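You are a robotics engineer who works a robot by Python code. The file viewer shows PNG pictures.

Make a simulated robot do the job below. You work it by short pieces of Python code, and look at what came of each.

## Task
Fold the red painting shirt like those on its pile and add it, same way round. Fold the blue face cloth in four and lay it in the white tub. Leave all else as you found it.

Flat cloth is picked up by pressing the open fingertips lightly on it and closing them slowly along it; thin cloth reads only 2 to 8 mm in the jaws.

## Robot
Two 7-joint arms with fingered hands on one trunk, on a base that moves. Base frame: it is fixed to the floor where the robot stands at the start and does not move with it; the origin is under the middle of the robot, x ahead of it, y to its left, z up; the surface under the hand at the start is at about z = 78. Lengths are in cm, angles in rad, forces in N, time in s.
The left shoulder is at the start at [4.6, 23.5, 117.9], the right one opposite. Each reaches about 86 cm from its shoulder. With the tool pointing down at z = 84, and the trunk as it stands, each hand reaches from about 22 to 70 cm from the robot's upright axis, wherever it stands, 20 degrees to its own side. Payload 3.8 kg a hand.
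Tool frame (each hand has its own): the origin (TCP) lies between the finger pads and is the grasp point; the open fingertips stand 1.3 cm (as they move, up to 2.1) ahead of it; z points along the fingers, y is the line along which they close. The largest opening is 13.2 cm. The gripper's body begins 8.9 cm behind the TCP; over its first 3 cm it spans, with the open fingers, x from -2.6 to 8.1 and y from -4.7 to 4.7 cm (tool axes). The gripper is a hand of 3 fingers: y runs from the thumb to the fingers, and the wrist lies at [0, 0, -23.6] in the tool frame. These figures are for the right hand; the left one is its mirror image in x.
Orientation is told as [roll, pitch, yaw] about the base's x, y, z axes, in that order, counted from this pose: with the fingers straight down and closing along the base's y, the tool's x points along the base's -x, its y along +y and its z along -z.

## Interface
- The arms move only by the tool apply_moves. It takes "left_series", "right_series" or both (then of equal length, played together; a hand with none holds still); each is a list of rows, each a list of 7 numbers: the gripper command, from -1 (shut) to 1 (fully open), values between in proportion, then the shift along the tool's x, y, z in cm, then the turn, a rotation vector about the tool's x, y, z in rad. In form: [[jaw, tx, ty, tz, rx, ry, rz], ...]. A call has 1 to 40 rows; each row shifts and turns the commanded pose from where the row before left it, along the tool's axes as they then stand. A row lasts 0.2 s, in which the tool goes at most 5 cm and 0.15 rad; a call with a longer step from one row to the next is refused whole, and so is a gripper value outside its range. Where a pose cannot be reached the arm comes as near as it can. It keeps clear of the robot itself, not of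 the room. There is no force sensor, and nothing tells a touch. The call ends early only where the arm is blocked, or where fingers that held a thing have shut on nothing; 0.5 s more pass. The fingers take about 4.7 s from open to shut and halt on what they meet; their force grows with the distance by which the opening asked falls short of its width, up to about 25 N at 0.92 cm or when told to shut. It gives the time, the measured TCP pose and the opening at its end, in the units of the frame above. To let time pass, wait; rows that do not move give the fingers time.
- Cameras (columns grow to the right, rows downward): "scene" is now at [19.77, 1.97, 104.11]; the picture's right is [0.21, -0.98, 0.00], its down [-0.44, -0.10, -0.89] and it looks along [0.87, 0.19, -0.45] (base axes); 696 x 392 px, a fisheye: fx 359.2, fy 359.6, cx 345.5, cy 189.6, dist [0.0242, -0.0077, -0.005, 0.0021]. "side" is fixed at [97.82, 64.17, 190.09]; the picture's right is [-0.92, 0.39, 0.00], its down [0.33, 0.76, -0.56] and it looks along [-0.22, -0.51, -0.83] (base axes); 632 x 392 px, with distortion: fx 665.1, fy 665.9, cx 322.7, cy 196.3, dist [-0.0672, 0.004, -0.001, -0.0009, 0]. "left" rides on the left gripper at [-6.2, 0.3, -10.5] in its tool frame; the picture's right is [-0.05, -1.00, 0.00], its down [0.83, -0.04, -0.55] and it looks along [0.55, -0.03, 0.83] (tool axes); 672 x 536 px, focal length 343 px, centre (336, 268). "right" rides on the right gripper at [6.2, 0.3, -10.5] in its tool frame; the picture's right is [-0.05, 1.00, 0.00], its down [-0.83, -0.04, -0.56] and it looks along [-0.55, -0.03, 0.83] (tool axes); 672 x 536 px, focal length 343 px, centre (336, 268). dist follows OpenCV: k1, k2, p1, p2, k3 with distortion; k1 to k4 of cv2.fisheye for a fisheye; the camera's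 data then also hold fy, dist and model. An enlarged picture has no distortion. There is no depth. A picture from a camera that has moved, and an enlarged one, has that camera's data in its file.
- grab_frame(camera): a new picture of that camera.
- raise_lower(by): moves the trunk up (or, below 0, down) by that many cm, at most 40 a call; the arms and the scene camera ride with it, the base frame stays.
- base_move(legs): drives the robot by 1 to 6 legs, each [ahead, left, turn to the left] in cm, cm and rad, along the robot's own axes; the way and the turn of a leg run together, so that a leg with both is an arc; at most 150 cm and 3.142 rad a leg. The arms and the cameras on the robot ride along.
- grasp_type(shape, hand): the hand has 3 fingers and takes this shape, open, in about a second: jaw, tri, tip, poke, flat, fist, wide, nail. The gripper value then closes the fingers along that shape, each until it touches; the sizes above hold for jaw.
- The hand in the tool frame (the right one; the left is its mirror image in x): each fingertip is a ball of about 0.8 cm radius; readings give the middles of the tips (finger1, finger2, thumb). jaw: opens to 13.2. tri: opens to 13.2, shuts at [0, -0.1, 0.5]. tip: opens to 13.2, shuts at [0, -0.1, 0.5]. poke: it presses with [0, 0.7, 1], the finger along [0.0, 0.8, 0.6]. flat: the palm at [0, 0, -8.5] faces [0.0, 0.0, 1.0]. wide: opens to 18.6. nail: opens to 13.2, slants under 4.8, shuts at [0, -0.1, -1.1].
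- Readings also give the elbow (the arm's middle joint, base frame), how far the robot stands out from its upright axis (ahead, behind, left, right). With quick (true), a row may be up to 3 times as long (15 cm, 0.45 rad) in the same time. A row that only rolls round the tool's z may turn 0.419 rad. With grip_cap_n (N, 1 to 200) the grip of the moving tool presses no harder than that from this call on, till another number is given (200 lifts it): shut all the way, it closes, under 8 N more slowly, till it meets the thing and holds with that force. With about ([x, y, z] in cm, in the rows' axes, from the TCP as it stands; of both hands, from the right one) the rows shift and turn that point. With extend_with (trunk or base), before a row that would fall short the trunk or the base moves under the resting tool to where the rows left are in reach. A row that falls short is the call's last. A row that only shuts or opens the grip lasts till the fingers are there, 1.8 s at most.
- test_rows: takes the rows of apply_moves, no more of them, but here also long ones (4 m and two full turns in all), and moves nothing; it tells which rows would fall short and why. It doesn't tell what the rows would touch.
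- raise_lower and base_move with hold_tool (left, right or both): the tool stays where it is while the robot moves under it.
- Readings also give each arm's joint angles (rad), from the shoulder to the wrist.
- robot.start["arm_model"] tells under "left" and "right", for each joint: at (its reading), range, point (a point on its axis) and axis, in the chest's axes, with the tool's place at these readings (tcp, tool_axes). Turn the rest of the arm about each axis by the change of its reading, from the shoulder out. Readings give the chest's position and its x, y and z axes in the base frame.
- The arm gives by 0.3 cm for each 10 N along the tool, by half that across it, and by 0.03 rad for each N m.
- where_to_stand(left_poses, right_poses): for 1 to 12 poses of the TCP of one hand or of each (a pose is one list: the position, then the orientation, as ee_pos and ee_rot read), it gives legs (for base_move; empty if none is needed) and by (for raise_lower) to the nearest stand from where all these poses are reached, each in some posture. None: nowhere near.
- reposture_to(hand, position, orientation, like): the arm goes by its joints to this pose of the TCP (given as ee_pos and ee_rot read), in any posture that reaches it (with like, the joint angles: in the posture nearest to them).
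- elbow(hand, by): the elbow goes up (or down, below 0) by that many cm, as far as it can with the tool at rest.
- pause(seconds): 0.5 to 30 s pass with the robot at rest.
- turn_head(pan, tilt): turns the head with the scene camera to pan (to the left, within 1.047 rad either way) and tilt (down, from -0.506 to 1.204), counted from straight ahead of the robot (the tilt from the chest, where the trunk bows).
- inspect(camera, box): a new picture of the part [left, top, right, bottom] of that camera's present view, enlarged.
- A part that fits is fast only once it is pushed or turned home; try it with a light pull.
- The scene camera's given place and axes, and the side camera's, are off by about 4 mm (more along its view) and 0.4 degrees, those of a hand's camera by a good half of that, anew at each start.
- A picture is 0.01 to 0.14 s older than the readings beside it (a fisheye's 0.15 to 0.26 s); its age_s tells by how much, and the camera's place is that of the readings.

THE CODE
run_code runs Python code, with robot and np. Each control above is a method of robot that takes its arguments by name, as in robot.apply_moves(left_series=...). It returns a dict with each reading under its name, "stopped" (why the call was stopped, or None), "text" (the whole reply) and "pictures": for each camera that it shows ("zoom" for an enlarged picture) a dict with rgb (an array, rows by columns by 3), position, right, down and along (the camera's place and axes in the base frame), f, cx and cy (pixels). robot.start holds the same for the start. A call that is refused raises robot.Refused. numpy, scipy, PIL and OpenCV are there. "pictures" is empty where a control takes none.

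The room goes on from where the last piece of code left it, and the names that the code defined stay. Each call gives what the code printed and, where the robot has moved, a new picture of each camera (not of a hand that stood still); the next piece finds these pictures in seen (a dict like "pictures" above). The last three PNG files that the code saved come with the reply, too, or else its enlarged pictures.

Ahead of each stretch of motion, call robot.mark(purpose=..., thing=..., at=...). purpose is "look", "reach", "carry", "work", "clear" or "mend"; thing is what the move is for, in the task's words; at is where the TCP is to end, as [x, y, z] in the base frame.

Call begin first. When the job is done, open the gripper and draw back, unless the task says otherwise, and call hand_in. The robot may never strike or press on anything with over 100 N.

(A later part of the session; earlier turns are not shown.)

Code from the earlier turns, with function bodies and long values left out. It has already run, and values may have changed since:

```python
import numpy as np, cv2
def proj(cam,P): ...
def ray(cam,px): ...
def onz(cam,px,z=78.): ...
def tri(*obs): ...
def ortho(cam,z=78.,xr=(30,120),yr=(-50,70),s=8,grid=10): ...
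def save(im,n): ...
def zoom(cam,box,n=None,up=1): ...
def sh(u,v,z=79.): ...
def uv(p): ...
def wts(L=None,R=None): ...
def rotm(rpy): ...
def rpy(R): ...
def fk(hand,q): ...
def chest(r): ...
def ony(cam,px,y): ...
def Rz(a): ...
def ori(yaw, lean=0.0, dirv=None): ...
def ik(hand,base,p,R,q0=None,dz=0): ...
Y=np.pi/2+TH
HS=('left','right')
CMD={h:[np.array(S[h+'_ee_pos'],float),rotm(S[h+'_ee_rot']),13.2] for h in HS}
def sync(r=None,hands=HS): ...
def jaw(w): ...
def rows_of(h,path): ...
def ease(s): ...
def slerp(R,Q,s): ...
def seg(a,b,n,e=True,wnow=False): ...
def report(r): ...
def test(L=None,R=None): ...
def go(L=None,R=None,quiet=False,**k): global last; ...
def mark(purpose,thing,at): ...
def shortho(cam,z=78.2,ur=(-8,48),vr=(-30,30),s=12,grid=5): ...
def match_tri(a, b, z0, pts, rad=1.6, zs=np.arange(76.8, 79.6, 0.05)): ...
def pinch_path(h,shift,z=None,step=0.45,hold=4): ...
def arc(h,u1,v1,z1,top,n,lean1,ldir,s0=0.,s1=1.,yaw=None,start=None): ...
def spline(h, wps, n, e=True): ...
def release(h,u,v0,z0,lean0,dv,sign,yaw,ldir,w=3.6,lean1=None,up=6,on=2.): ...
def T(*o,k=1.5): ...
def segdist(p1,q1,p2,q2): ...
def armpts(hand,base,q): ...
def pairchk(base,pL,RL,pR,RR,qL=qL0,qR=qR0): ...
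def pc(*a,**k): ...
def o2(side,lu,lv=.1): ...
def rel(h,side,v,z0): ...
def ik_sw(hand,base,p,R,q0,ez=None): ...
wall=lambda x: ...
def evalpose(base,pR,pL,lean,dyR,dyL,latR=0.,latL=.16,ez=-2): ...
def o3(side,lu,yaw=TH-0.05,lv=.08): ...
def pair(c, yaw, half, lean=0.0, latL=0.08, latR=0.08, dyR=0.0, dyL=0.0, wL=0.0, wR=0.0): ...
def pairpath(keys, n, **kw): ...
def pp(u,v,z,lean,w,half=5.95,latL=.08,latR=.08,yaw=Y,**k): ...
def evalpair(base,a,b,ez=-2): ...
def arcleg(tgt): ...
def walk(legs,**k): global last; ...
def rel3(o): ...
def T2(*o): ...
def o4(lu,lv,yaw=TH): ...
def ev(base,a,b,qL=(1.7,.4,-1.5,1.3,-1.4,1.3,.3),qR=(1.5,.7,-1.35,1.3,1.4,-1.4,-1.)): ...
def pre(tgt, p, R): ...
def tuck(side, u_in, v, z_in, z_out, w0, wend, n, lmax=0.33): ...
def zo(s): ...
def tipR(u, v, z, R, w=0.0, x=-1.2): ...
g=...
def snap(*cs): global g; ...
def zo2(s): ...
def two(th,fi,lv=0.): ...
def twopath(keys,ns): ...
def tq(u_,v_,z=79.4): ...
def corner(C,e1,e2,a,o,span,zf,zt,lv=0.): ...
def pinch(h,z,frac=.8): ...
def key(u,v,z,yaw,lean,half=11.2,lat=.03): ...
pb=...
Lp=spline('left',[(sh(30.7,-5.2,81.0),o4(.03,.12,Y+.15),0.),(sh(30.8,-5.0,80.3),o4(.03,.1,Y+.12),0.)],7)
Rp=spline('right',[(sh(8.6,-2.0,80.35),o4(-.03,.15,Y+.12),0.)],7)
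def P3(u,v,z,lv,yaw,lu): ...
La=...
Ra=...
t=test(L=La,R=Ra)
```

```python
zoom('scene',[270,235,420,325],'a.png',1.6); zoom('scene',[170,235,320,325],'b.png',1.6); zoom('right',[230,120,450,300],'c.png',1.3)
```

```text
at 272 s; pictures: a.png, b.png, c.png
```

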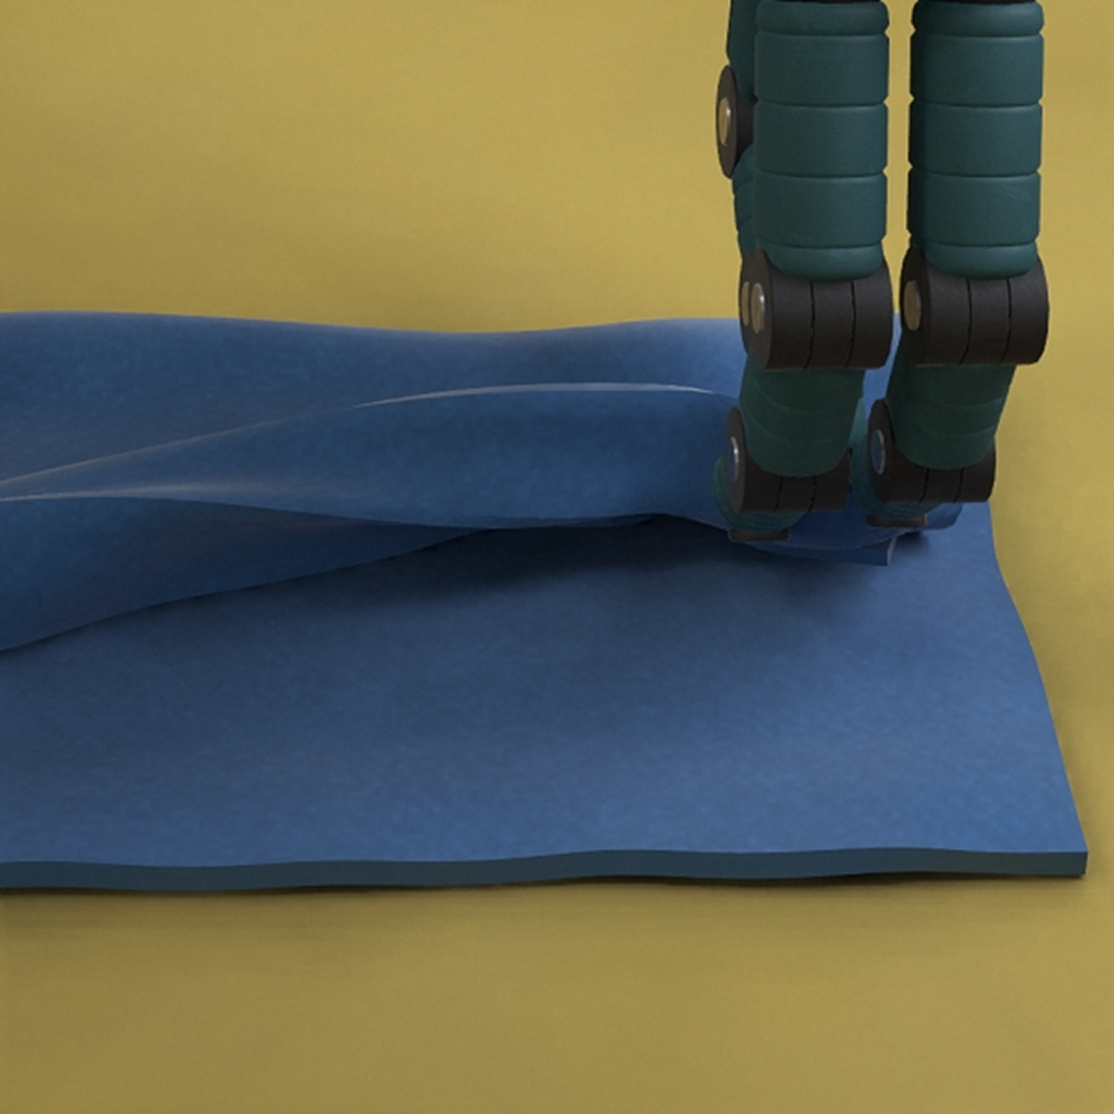

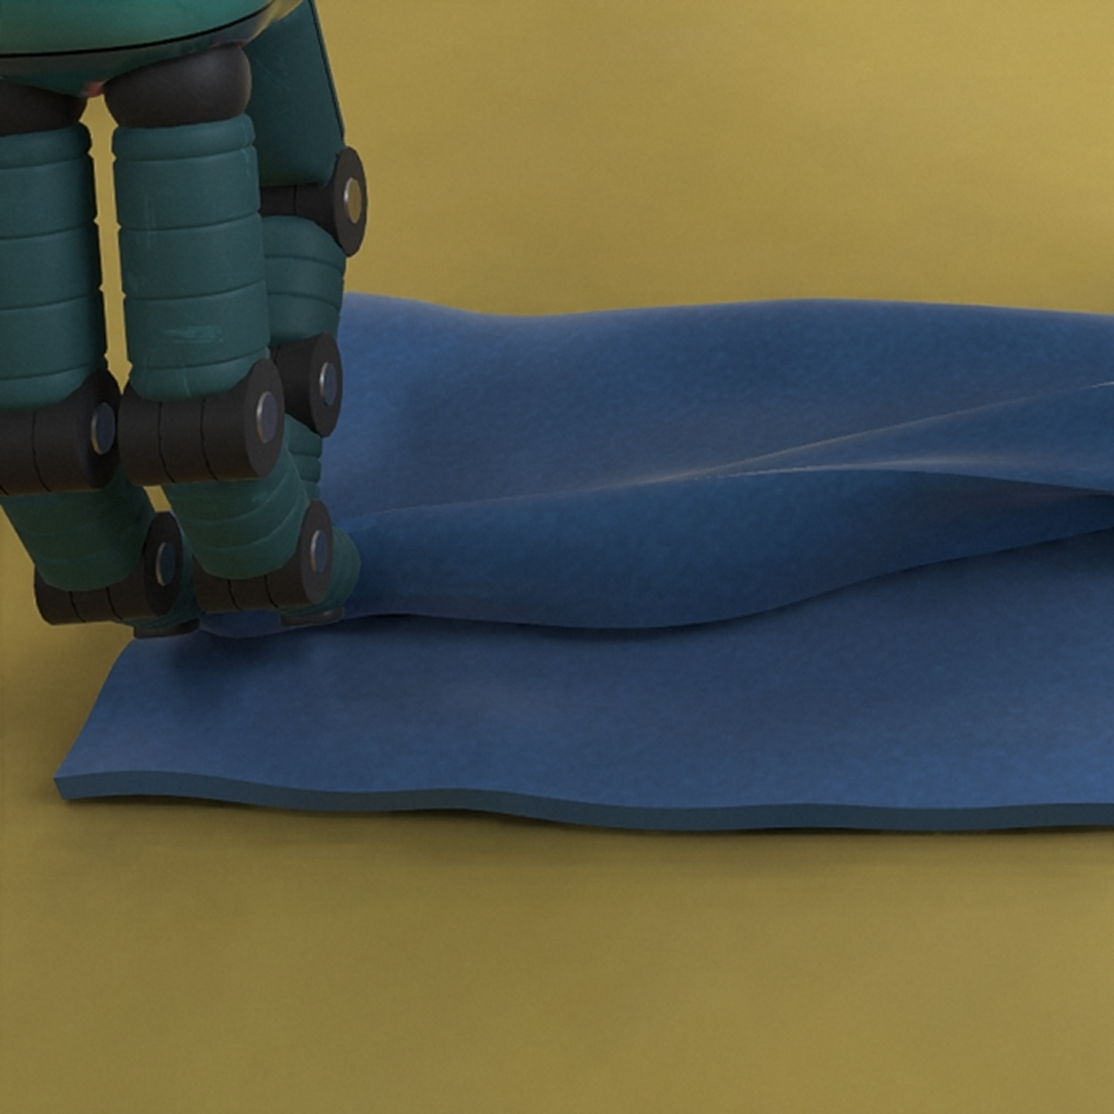

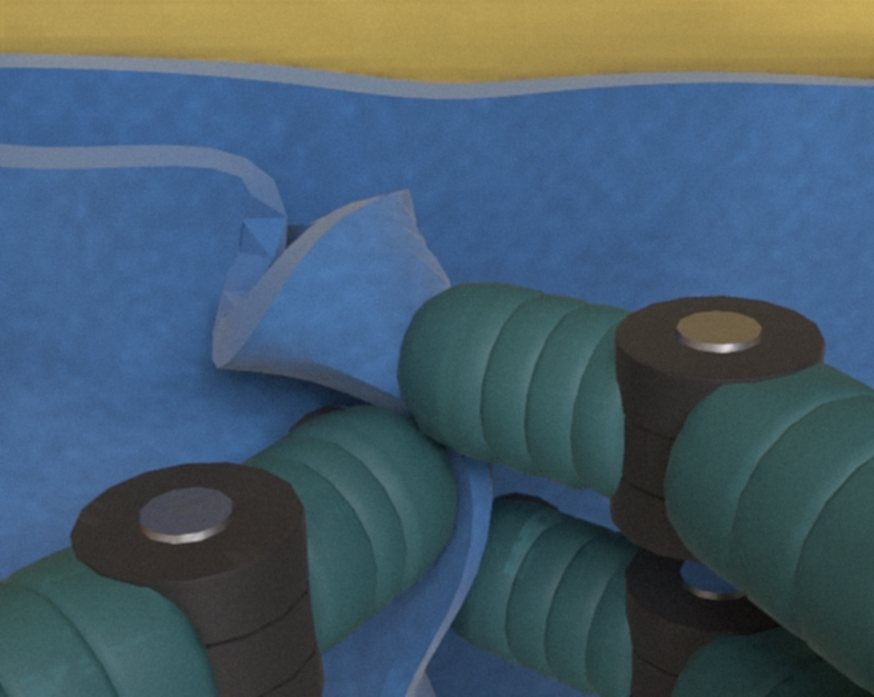

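```python
La=spline('left',[P3(30.8,-4.5,82.3,.18,.12,.03),P3(30.8,-4.0,84.2,.28,.1,.03)],7)
Ra=spline('right',[P3(8.6,-2.1,83,.18,.12,-.03),P3(8.6,-2.3,85.5,.24,.1,-.03)],7)
t=test(L=La,R=Ra)
if 'every row' in t['text']:
    mark('mend','blue face cloth',La[-1][0]); go(L=La,R=Ra)
snap(); zsb=zoom('scene',[int(pb[0]-150),int(pb[1]-80),int(pb[0]+150),int(pb[1]+60)],'b.png',1.4)
```

```text
every row is in reach
left fingertips at the last pose, as now bent (base frame): [[74.8, 28.3, 84.0], [74.8, 25.9, 84.0], [76.3, 27.1, 84.0]]
right fingertips at the last pose, as now bent (base frame): [[74.8, 3.7, 85.3], [74.5, 6.1, 85.3], [76.0, 4.9, 85.2]]
t 273.5 stopped None base [21.6, 14.0, -0.086] chest [22.02, 13.9, 116.25] out [66.0, 28.0, 42.0, 31.0]
  left [75.75 27.09 84.15] err [ 0.03 -0.04 -0.05] rot err [-0.3  0.3 -0. ] w 0.9 elbow [59.8, 45.1, 115.1] q [ 1.62  0.76 -1.52  1.11 -1.27  1.48  0.74] 
      tips [[-1.2, 0.91, 0.31], [1.26, 0.95, 0.43], [-0.01, -0.56, -0.04]]
  right [75.48  4.95 85.47] err [ 0.02  0.08 -0.03] rot err [ 0.1  0.5 -0. ] w 0.66 elbow [56.11, -12.29, 111.49] q [ 1.6   0.38 -1.2   0.83  1.59 -1.64 -2.49] 
      tips [[1.16, 0.64, 0.27], [-1.18, 0.83, 0.42], [0.11, -0.6, 0.09]]
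at 274 s; pictures: scene, right, left, side, b.png
```

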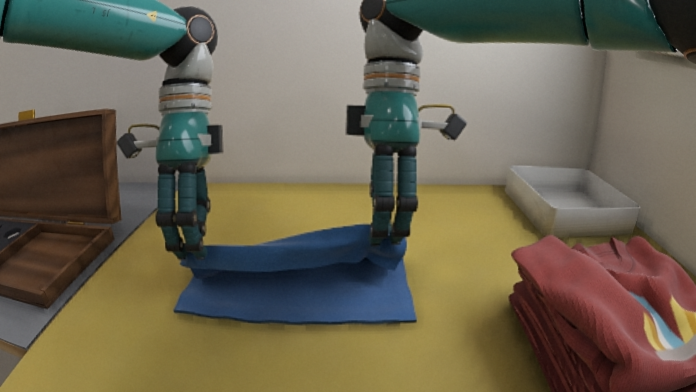

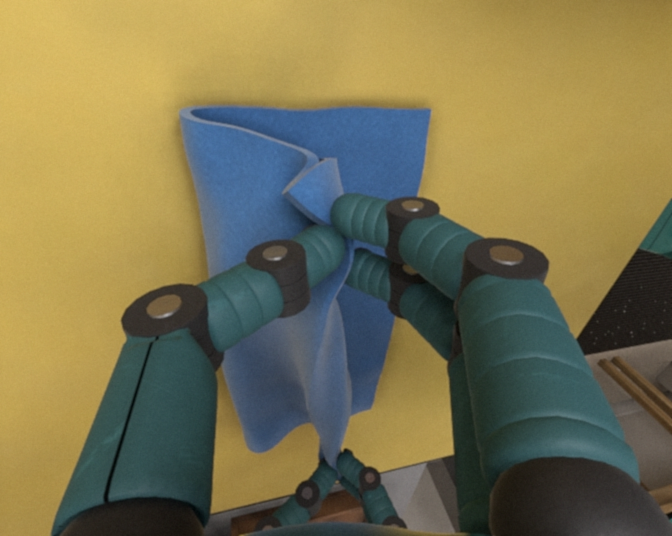

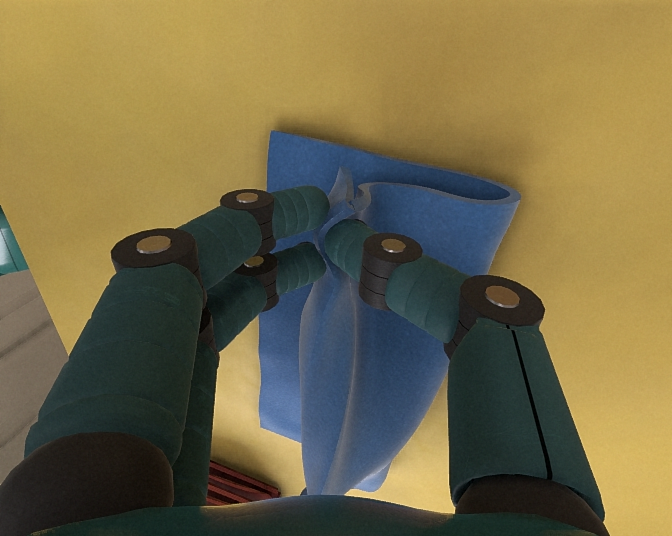

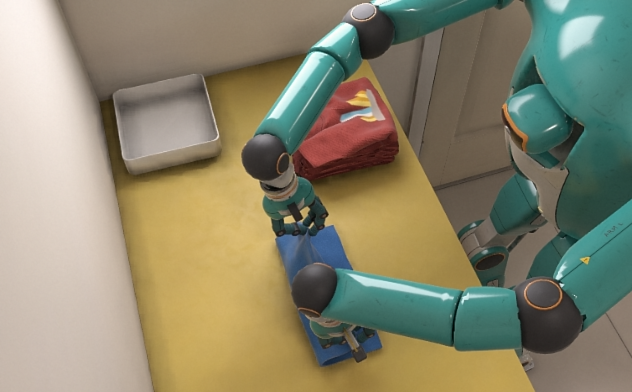

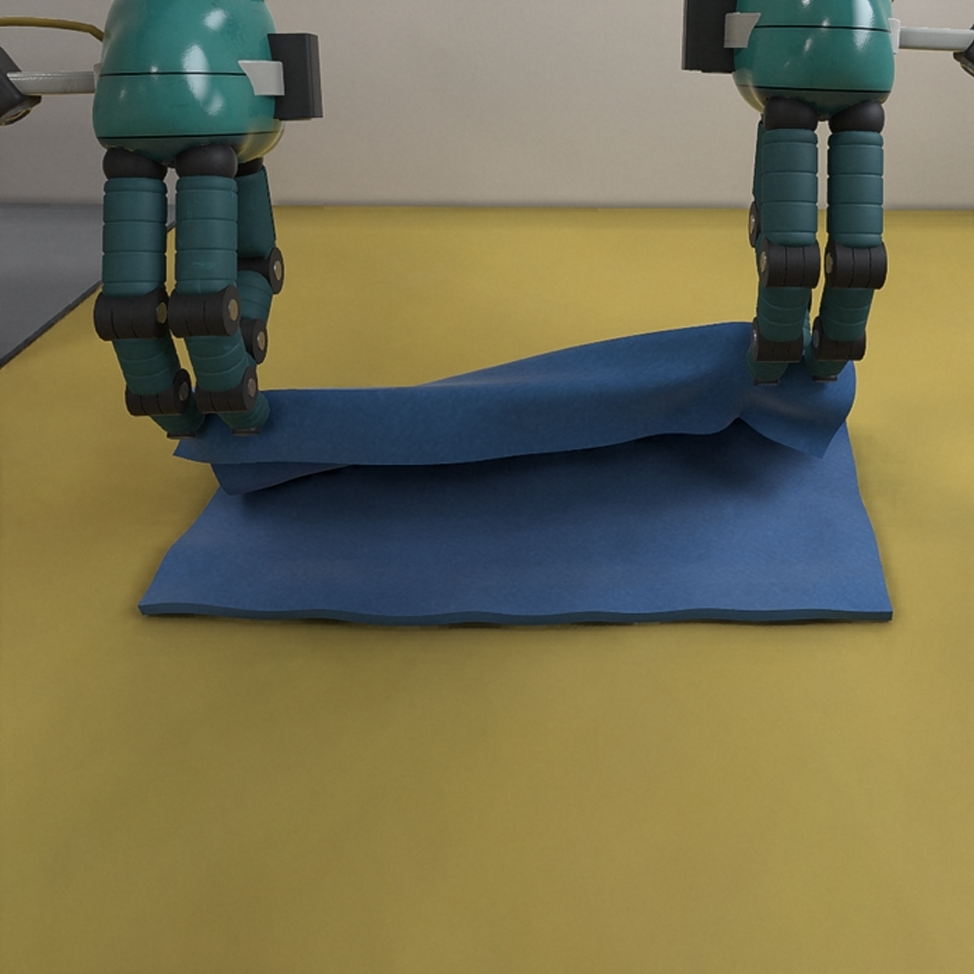

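```python
for n,c,p_ in [('near L','left',(272,131)),('fold L','left',(521,194)),('near R','right',(431,109)),('fold R','right',(180,113))]:
    print(n,uv(onz(g[c],p_,78.4 if 'near' in n else 78.9)))
print('tail L',T2((g['left'],(344,167),1),(zsb,(174,456),1.4)))
print('sag L',T2((g['left'],(362,185),1),(zsb,(228,493),1.4)))
save(np.hstack([shortho(g['left'],78.6,(18,38),(-14,10),26,grid=2),shortho(g['right'],78.6,(0,20),(-14,10),26,grid=2)]),'a.png')
```

```text
near L [32.66 -9.23]
fold L [32.66  2.36]
near R [ 5.4 -8.8]
fold R [5.52 3.03]
tail L (array([32.51, -4.62, 81.3 ]), [0.35, 0.35])
sag L (array([31.08, -4.09, 79.11]), [0.39, 0.39])
at 274 s; pictures: a.png
```

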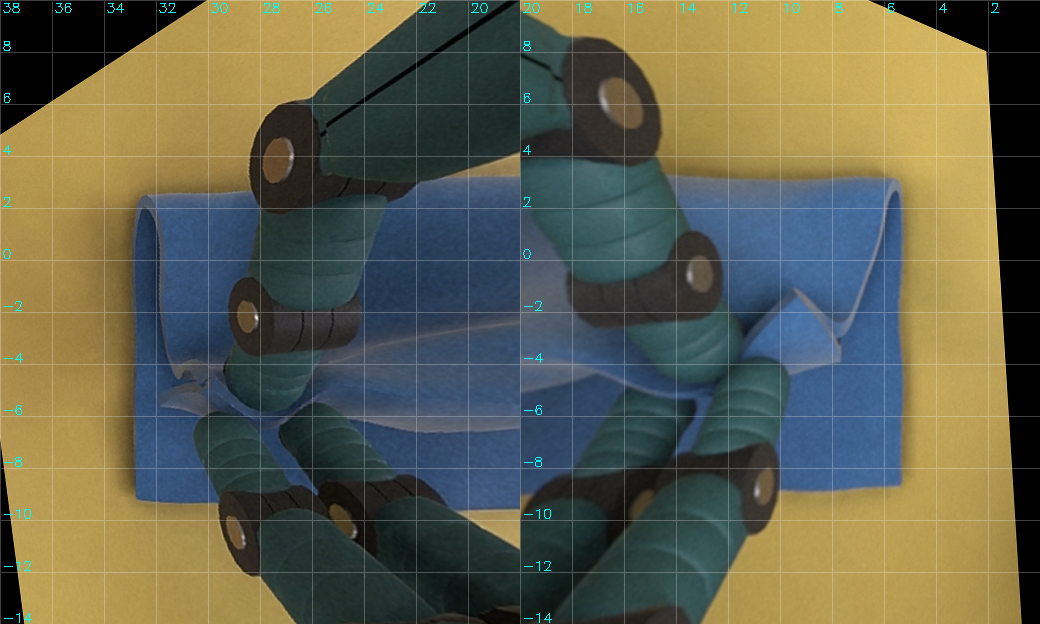

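```python
La=spline('left',[P3(31,-1,87.6,.15,.05,.03),P3(31.4,3,88,0,0,.03),P3(31.6,7,86,-.1,-.05,.03)],10)
Ra=spline('right',[P3(9,0,86.3,.15,.05,-.03),P3(9.3,2.6,86.2,0,0,-.03),P3(9.5,5.6,84.6,-.1,-.05,-.03)],10)
sv={h:list(CMD[h]) for h in HS}; CMD['left']=list(La[-1]); CMD['right']=list(Ra[-1])
Lb=spline('left',[P3(31.3,3.2,85.6,0,0,.03),P3(31,-.6,84.3,.15,.07,.03),P3(30.8,-3.4,82.8,.3,.1,.03)],11)
Rb=spline('right',[P3(9.2,3.4,84.6,0,0,-.03),P3(8.9,1.5,84.5,.12,.07,-.03),P3(8.7,0,84.2,.2,.1,-.03)],11)
CMD['left']=list(Lb[-1]); CMD['right']=list(Rb[-1])
Lc=spline('left',[P3(30.8,-2.4,81.4,.25,.1,.03),P3(30.8,-2.3,80.4,.12,.08,.03)],7)
Rc=spline('right',[P3(8.7,1.3,82.2,.18,.1,-.03),P3(8.7,1.3,80.6,.12,.08,-.03)],7)
CMD.update(sv)
LL=La+Lb+Lc; RR=Ra+Rb+Rc
print([round(float(np.linalg.norm(a[0]-b[0])),1) for a,b in zip(LL,RR)])
t=test(L=LL,R=RR)
if 'every row' in t['text']:
    mark('mend','blue face cloth',LL[-1][0]); go(L=LL,R=RR)
snap(); zsb=zoom('scene',[int(pb[0]-150),int(pb[1]-80),int(pb[0]+150),int(pb[1]+60)],'b.png',1.4)
save(np.hstack([shortho(g['left'],78.6,(18,38),(-14,10),26,grid=2),shortho(g['right'],78.6,(0,20),(-14,10),26,grid=2)]),'a.png')
```

```text
[22.2, 22.1, 22.0, 22.0, 22.1, 22.1, 22.2, 22.2, 22.2, 22.2, 22.2, 22.1, 22.1, 22.1, 22.1, 22.1, 22.2, 22.2, 22.3, 22.4, 22.4, 22.4, 22.4, 22.4, 22.4, 22.4, 22.4, 22.4]
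every row is in reach
left fingertips at the last pose, as now bent (base frame): [[76.5, 28.1, 80.1], [76.5, 25.7, 80.1], [78.0, 26.9, 80.3]]
right fingertips at the last pose, as now bent (base frame): [[78.3, 3.5, 80.3], [78.1, 5.9, 80.3], [79.6, 4.7, 80.4]]
t 279.5 stopped None base [21.6, 14.0, -0.086] chest [21.98, 13.88, 116.27] out [66.0, 28.0, 43.0, 30.0]
  left [77.36 26.94 80.42] err [-0.06 -0.04  0.02] rot err [ 0.1  0.5 -0.5] w 0.9 elbow [59.28, 46.21, 113.7] q [ 1.56  0.78 -1.53  1.2  -1.41  1.3   0.79] 
      tips [[-1.2, 0.91, 0.31], [1.26, 0.95, 0.43], [-0.01, -0.56, -0.04]]
  right [79.02  4.71 80.55] err [-0.04  0.06 -0.05] rot err [ 0.5  0.2 -0. ] w 0.66 elbow [55.7, -9.71, 109.49] q [ 1.56  0.29 -1.23  0.64  1.49 -1.48 -2.57] 
      tips [[1.16, 0.64, 0.27], [-1.18, 0.83, 0.42], [0.11, -0.6, 0.09]]
at 280 s; pictures: scene, right, left, side, b.png, a.png
```

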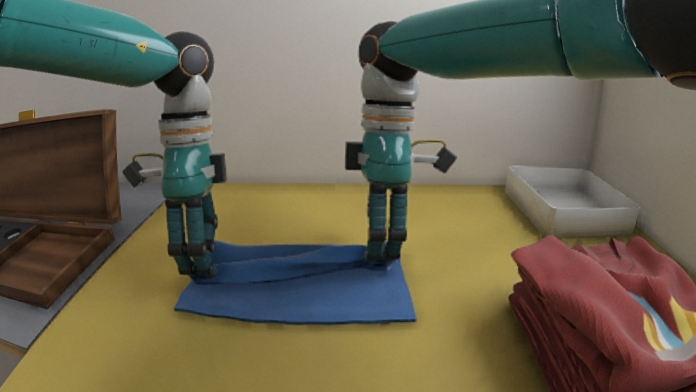

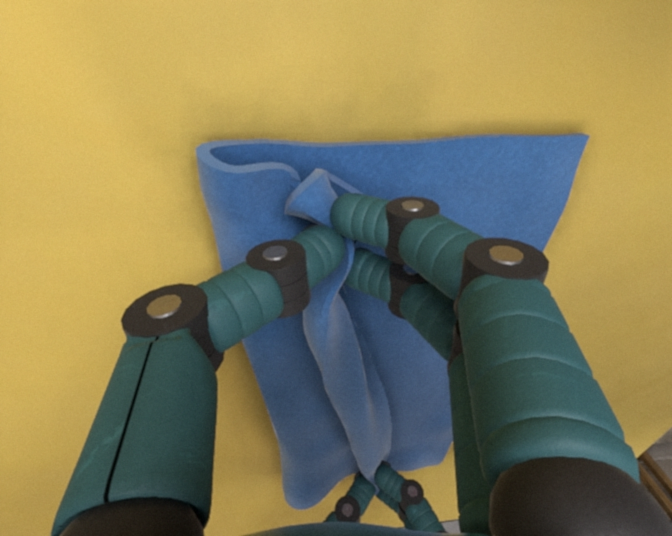

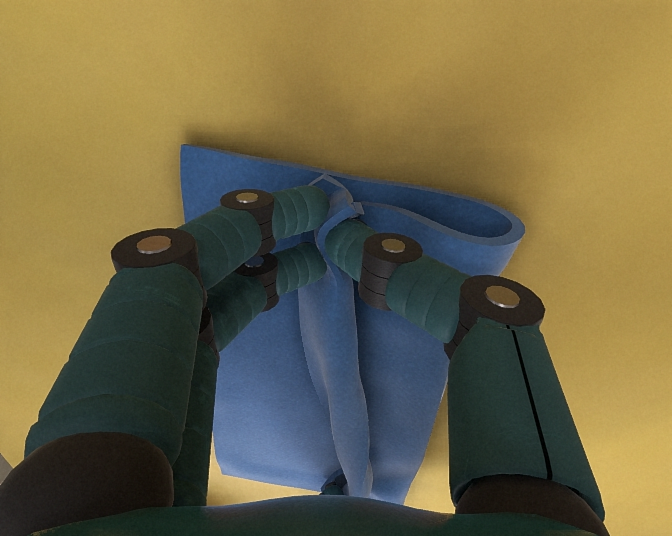

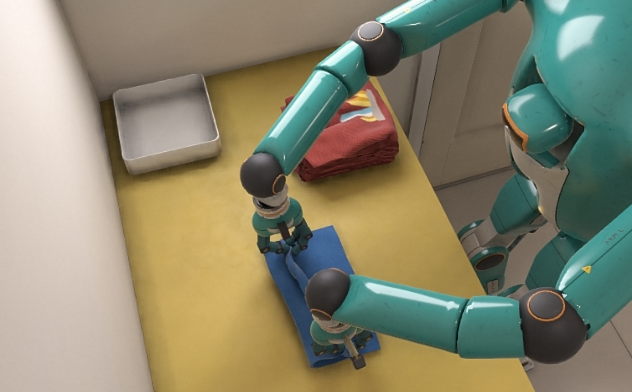

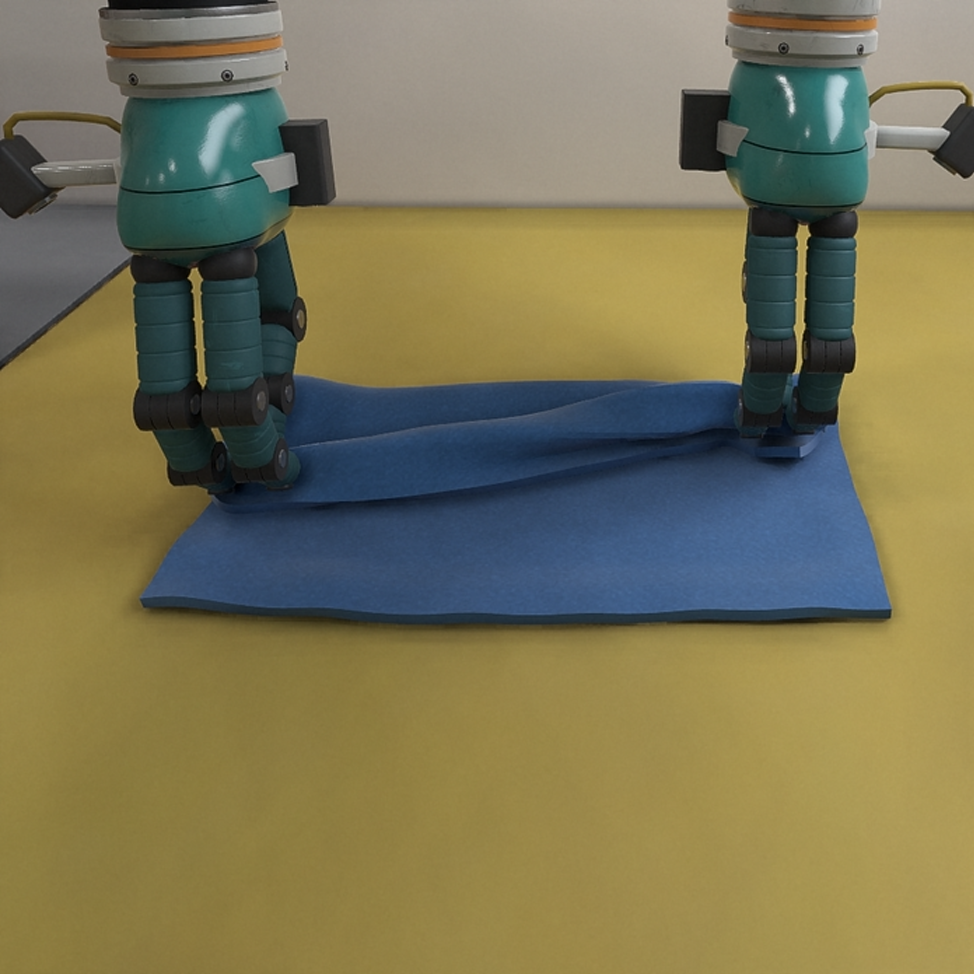

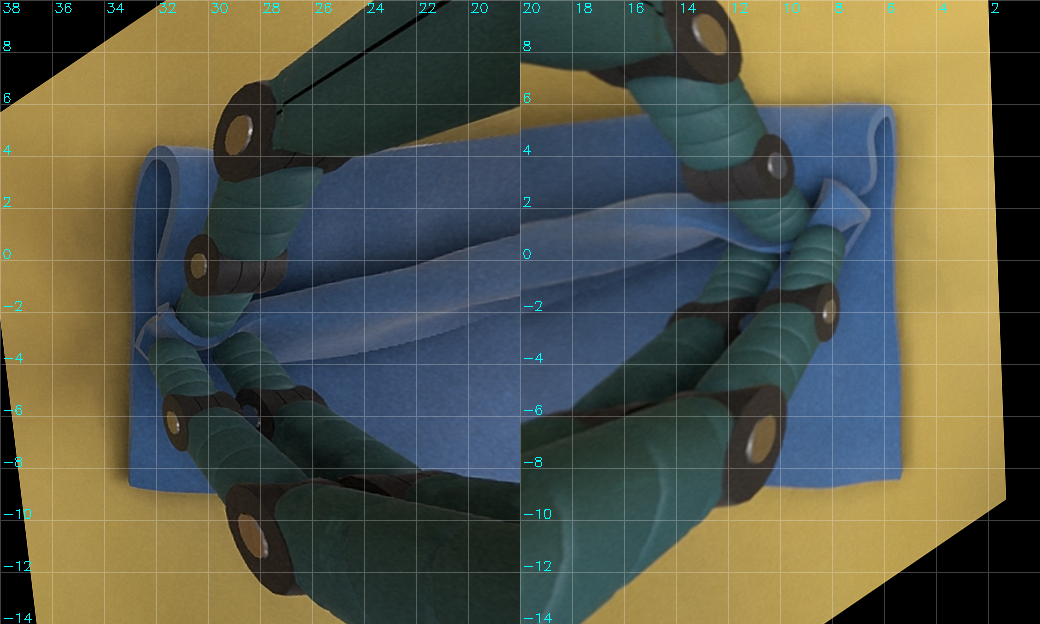

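```python
La=spline('left',[P3(30.8,-4.5,80.45,.3,.1,.03)],7)
Ra=spline('right',[P3(8.7,-1.2,80.7,.25,.1,-.03)],7)
t=test(L=La,R=Ra)
if 'every row' in t['text']:
    mark('work','blue face cloth',La[-1][0]); go(L=La,R=Ra)
snap(); zsb=zoom('scene',[int(pb[0]-150),int(pb[1]-80),int(pb[0]+150),int(pb[1]+60)],'b.png',1.4)
save(np.hstack([shortho(g['left'],78.6,(18,38),(-14,10),26,grid=2),shortho(g['right'],78.6,(0,20),(-14,10),26,grid=2)]),'a.png')
```

```text
every row is in reach
left fingertips at the last pose, as now bent (base frame): [[74.3, 28.3, 80.3], [74.3, 25.9, 80.3], [75.8, 27.2, 80.2]]
right fingertips at the last pose, as now bent (base frame): [[75.9, 3.7, 80.5], [75.6, 6.1, 80.5], [77.1, 4.9, 80.4]]
t 281.4 stopped None base [21.6, 14.0, -0.086] chest [22.01, 13.91, 116.26] out [67.0, 28.0, 41.0, 31.0]
  left [75.29 27.16 80.42] err [ 0.07 -0.02 -0.03] rot err [-0.5 -0.2 -0.4] w 0.9 elbow [59.69, 44.4, 112.6] q [ 1.55  0.72 -1.52  1.06 -1.3   1.46  0.71] 
      tips [[-1.2, 0.91, 0.31], [1.26, 0.95, 0.43], [-0.01, -0.56, -0.04]]
  right [76.56  4.93 80.69] err [-0.01  0.06 -0.01] rot err [-0.   0.4  0.5] w 0.66 elbow [55.61, -8.11, 109.41] q [ 1.57  0.24 -1.21  0.54  1.54 -1.59 -2.66] 
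      tips [[1.16, 0.64, 0.27], [-1.18, 0.83, 0.42], [0.11, -0.6, 0.09]]
at 281 s; pictures: scene, right, left, side, b.png, a.png
```

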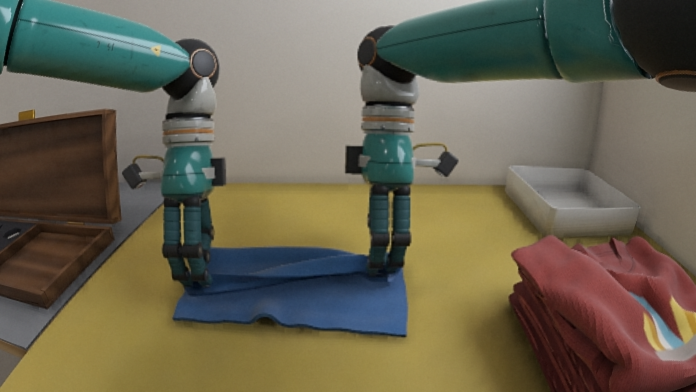

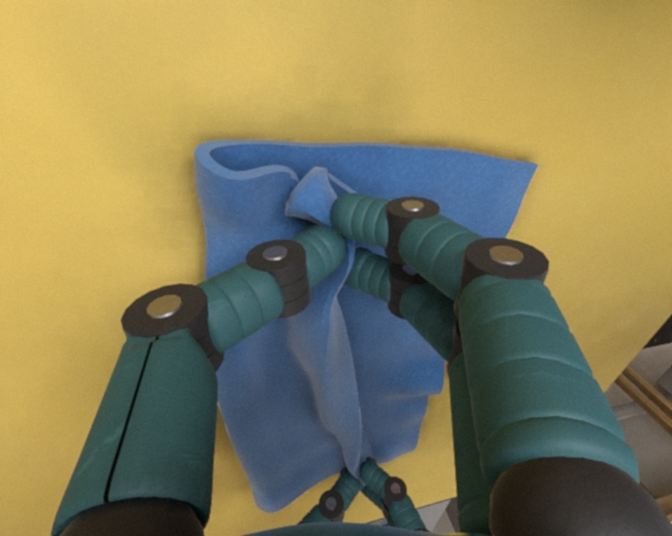

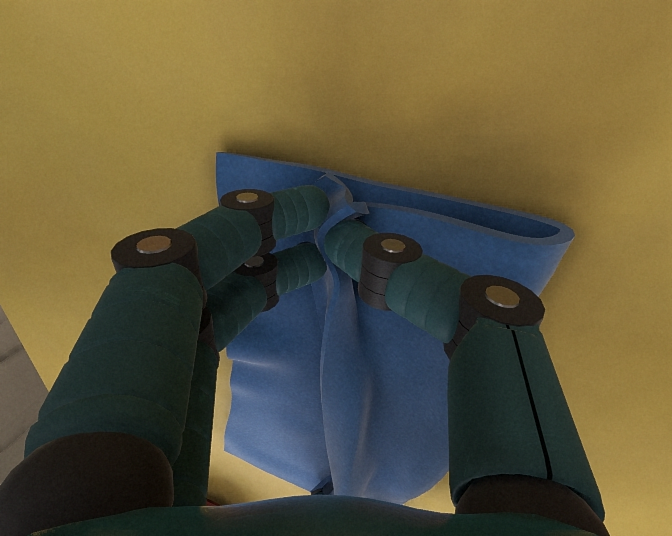

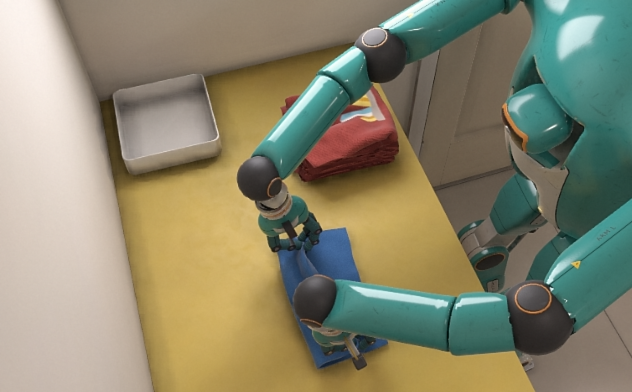

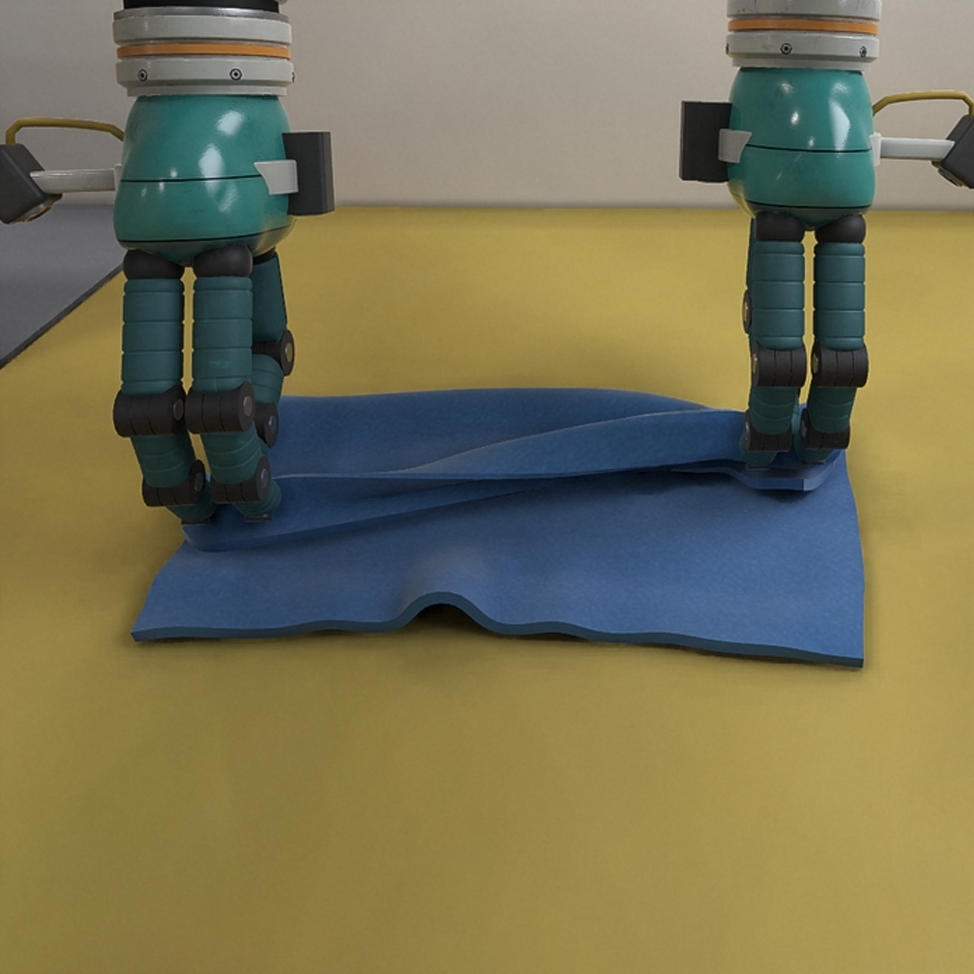

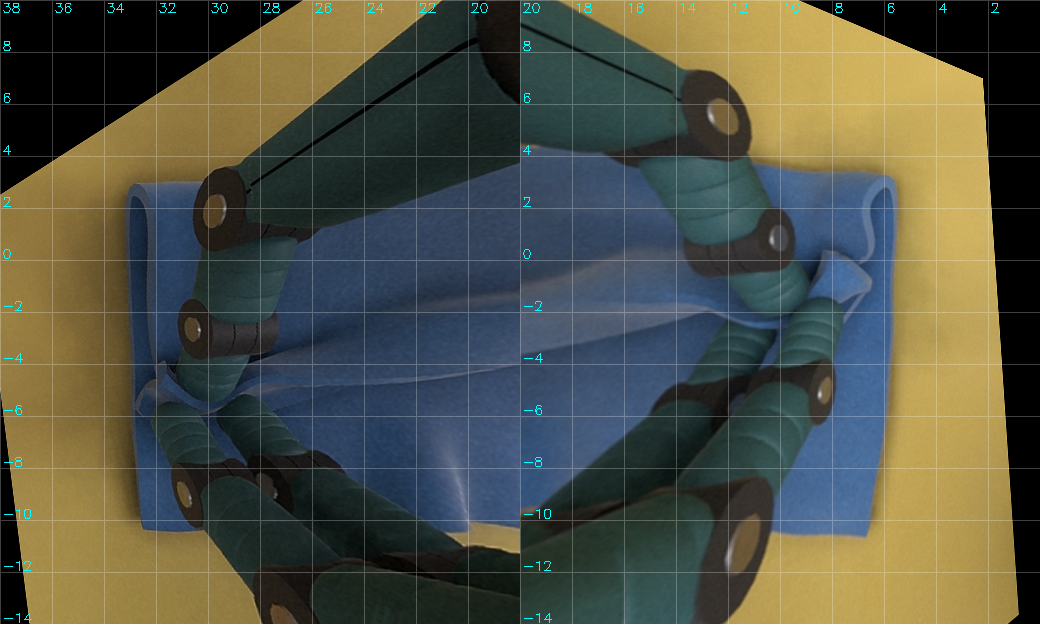

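```python
def tips(h):
    p,R,w=CMD[h]; f=p+R[:,1]*(w/2+.85)+R[:,2]*.45; t=p-R[:,1]*(w/2+.85)+R[:,2]*.45
    return [*uv(t),t[2],*uv(f),f[2]]
print(np.round(tips('left'),1),np.round(tips('right'),1))
KL=[tips('left'),[30.7,-2.5,80.7,30.8,-5.3,80.0],[30.6,2.0,81.4,30.8,-5.3,79.85],[30.6,2.1,79.6,30.8,-5.3,79.8]]
KR=[tips('right'),[8.7,.3,80.9,8.7,-2.0,80.3],[8.7,2.4,81.5,8.7,-2.0,80.2],[8.7,2.5,79.7,8.7,-2.0,80.15]]
La=twopath(KL,[4,6,4]); Ra=twopath(KR,[4,6,4])
t=test(L=La,R=Ra)
if 'every row' in t['text']:
    mark('work','blue face cloth',La[-1][0]); go(L=La,R=Ra)
snap(); zsb=zoom('scene',[int(pb[0]-150),int(pb[1]-80),int(pb[0]+150),int(pb[1]+60)],'b.png',1.4)
save(np.hstack([shortho(g['left'],78.8,(18,38),(-14,10),26,grid=2),shortho(g['right'],78.8,(0,20),(-14,10),26,grid=2)]),'a.png')
```

```text
[30.9 -3.8 79.8 30.7 -5.4 80.3] [ 8.8 -0.5 80.1  8.6 -2.1 80.5]
every row is in reach
left fingertips at the last pose, as now bent (base frame): [[77.4, 28.1, 79.7], [77.1, 25.7, 79.7], [78.7, 26.7, 80.1]]
right fingertips at the last pose, as now bent (base frame): [[77.3, 3.6, 80.1], [77.3, 6.0, 80.0], [78.6, 4.7, 80.2]]
Traceback (most recent call last):
  File "code131", line 10, in <module>
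    mark('work','blue face cloth',La[-1][0]); go(L=La,R=Ra)
                                              ~~^^^^^^^^^^^
  File "code11", line 41, in go
    last=robot.apply_moves(**kw)
Refused: row 1 steps farther than a row can; nothing moved
at 281 s; pictures: scene, side
```

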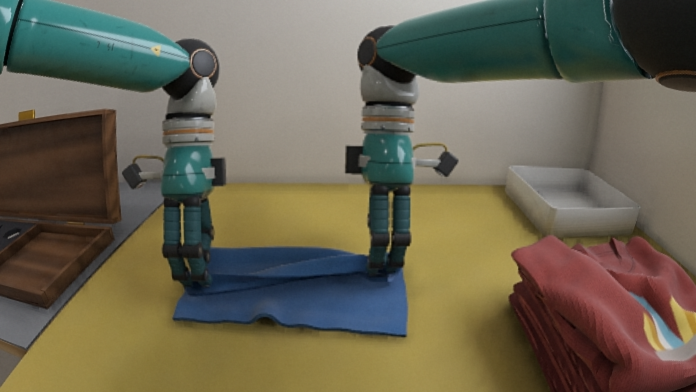

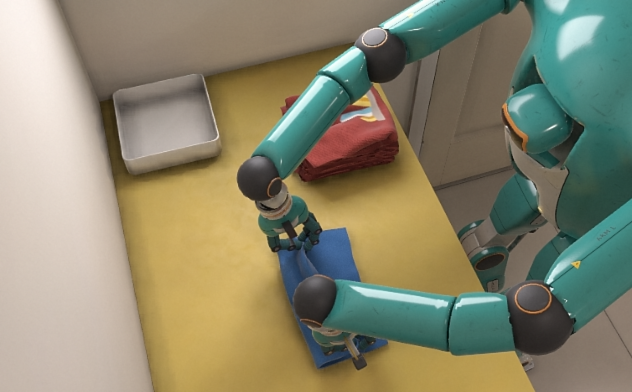

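```python
def smooth(h,keys,ns):
    P_=[tuple(CMD[h])]+[two(k[:3],k[3:]) for k in keys]; out=[]
    for a,b,n in zip(P_[:-1],P_[1:],ns): out+=seg(a,b,n,e=False)
    return out
KL=[[30.7,-2.8,80.15,30.8,-5.3,80.0],[30.6,2.0,81.2,30.8,-5.3,79.85],[30.6,2.1,79.6,30.8,-5.3,79.8]]
KR=[[8.7,.3,80.4,8.7,-2.0,80.25],[8.7,2.4,81.2,8.7,-2.0,80.2],[8.7,2.5,79.7,8.7,-2.0,80.15]]
La=smooth('left',KL,[4,7,4]); Ra=smooth('right',KR,[4,7,4])
t=test(L=La,R=Ra)
if 'every row' in t['text']:
    mark('work','blue face cloth',La[-1][0]); go(L=La,R=Ra)
snap(); zsb=zoom('scene',[int(pb[0]-150),int(pb[1]-80),int(pb[0]+150),int(pb[1]+60)],'b.png',1.4)
save(np.hstack([shortho(g['left'],78.8,(18,38),(-14,10),26,grid=2),shortho(g['right'],78.8,(0,20),(-14,10),26,grid=2)]),'a.png')
```

```text
every row is in reach
left fingertips at the last pose, as now bent (base frame): [[77.4, 28.1, 79.7], [77.1, 25.7, 79.7], [78.8, 26.7, 80.1]]
right fingertips at the last pose, as now bent (base frame): [[77.3, 3.6, 80.1], [77.3, 6.0, 80.0], [78.6, 4.7, 80.2]]
t 285.0 stopped None base [21.6, 14.0, -0.086] chest [21.97, 13.88, 116.3] out [65.0, 28.0, 43.0, 31.0]
  left [78.12 26.77 80.2 ] err [ 0.   -0.05  0.05] rot err [ 0.4  0.1 -0.4] w 5.62 elbow [59.19, 46.62, 114.5] q [ 1.58  0.8  -1.58  1.29 -1.5   1.22  0.78] 
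      tips [[-1.19, 3.61, 0.48], [1.17, 3.59, 0.61], [-0.07, -3.68, 0.41]]
  right [78.03  4.78 80.32] err [-0.03  0.04 -0.05] rot err [ 0.   0.5 -0.2] w 2.69 elbow [55.71, -11.1, 109.6] q [ 1.55  0.33 -1.27  0.77  1.48 -1.47 -2.4 ] 
      tips [[1.22, 2.22, 0.56], [-1.24, 2.24, 0.69], [-0.01, -2.27, 0.42]]
at 285 s; pictures: scene, right, left, side, b.png, a.png
```

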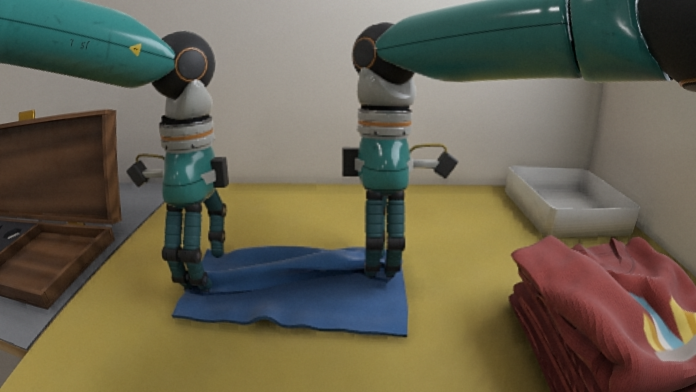

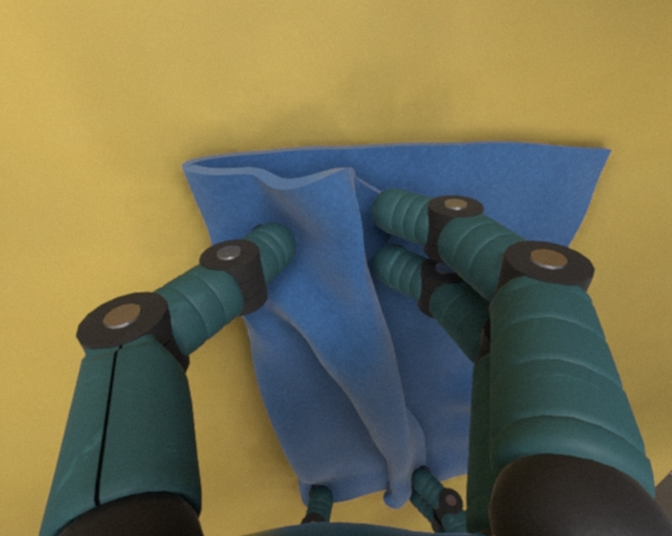

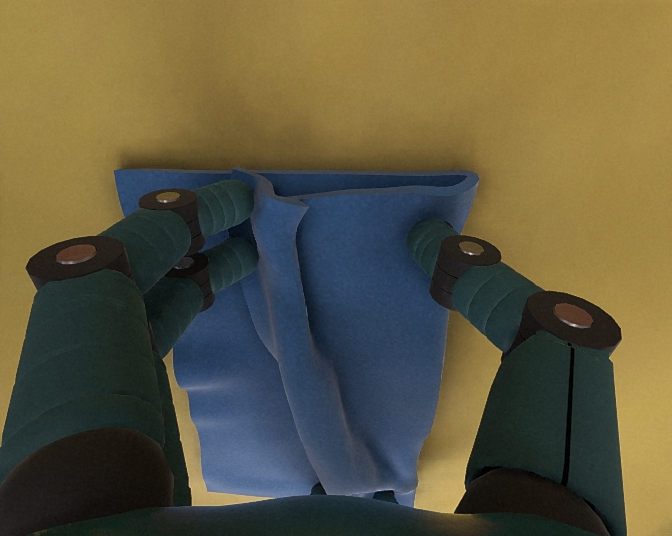

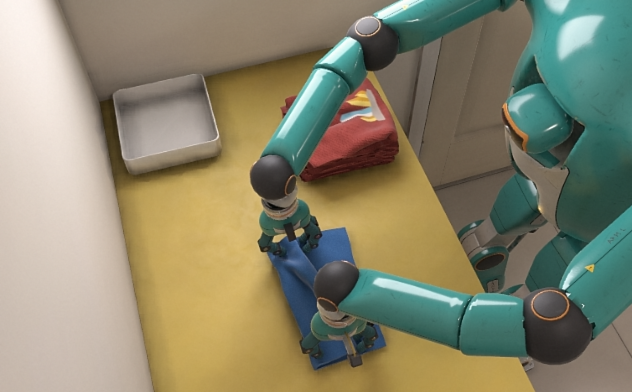

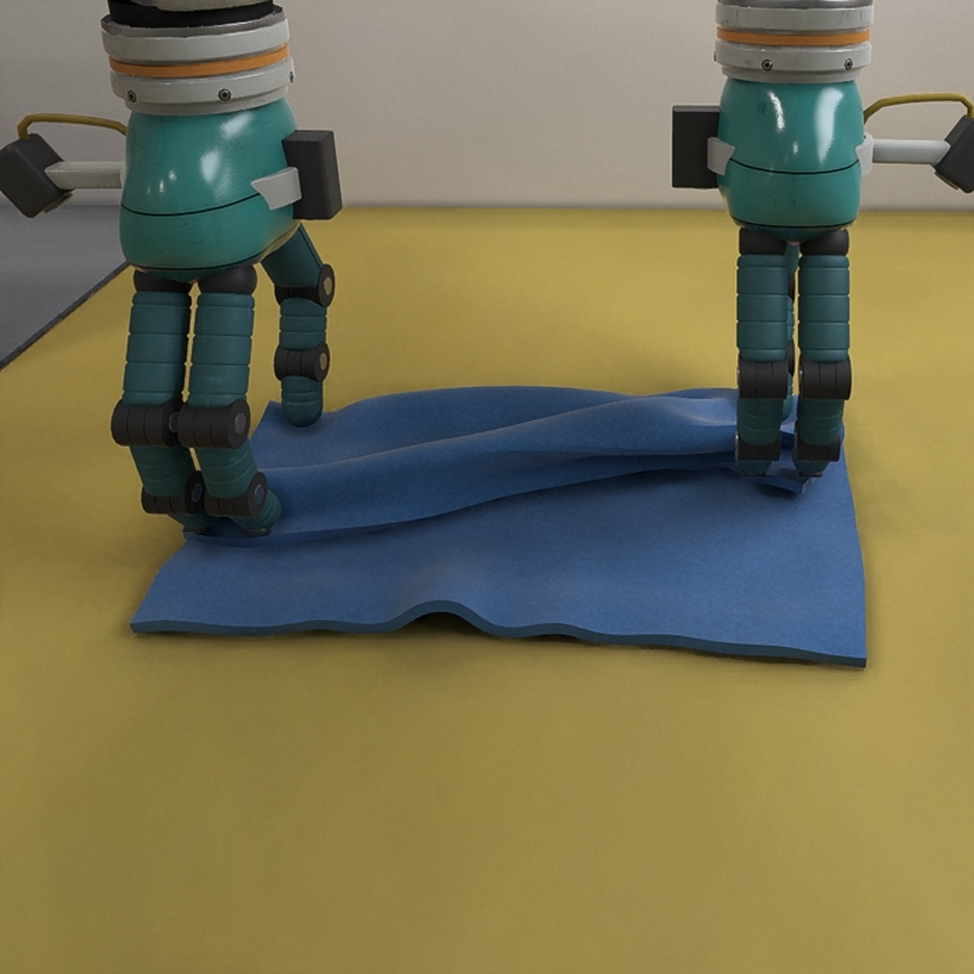

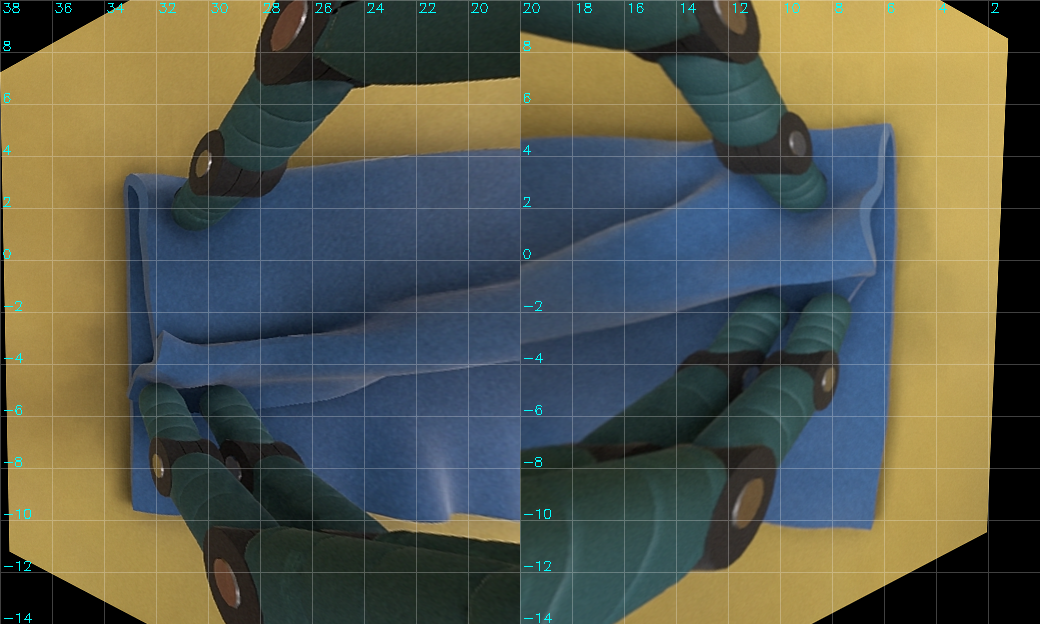

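```python
KL=[[30.6,2.1,79.5,30.8,-5.4,79.65],[30.6,2.1,79.5,31.0,-8.7,79.6]]
La=smooth('left',KL,[2,10])
KR=[[8.7,2.3,80.5,8.7,-2.0,80.15],[8.7,-.3,80.4,8.7,-2.0,80.2]]
Ra=smooth('right',KR,[2,7]); Ra+=Ra[-1:]*3
t=test(L=La,R=Ra)
if 'every row' in t['text']:
    mark('work','blue face cloth',La[-1][0]); go(L=La,R=Ra)
snap(); zsb=zoom('scene',[int(pb[0]-150),int(pb[1]-80),int(pb[0]+150),int(pb[1]+60)],'b.png',1.4)
save(np.hstack([shortho(g['left'],78.8,(18,38),(-14,10),26,grid=2),shortho(g['right'],78.8,(0,20),(-14,10),26,grid=2)]),'a.png')
```

```text
every row is in reach
left fingertips at the last pose, as now bent (base frame): [[73.0, 28.7, 79.5], [72.7, 26.3, 79.5], [80.1, 26.6, 79.5]]
right fingertips at the last pose, as now bent (base frame): [[74.4, 3.9, 79.9], [74.6, 6.3, 79.8], [78.9, 4.7, 80.6]]
t 287.9 stopped None base [21.6, 14.0, -0.086] chest [22.02, 13.89, 116.25] out [61.0, 28.0, 45.0, 35.0]
  left [76.4  27.02 80.  ] err [-0.02 -0.05  0.  ] rot err [-0.5  0.  -0.2] w 9.01 elbow [58.69, 48.31, 114.79] q [ 1.58  0.86 -1.58  1.41 -1.54  1.19  0.85] 
      tips [[-1.16, 5.27, 0.47], [1.2, 5.3, 0.54], [-0.02, -5.64, 0.4]]
  right [76.55  4.89 80.68] err [-0.02  0.02 -0.07] rot err [-0.5  0.1 -0.1] w 1.17 elbow [55.1, -17.2, 110.2] q [ 1.53  0.52 -1.35  1.27  1.31 -1.33 -2.05] 
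      tips [[1.16, 0.99, 0.44], [-1.19, 0.93, 0.32], [-0.03, -0.72, 0.14]]
at 288 s; pictures: scene, right, left, side, b.png, a.png
```

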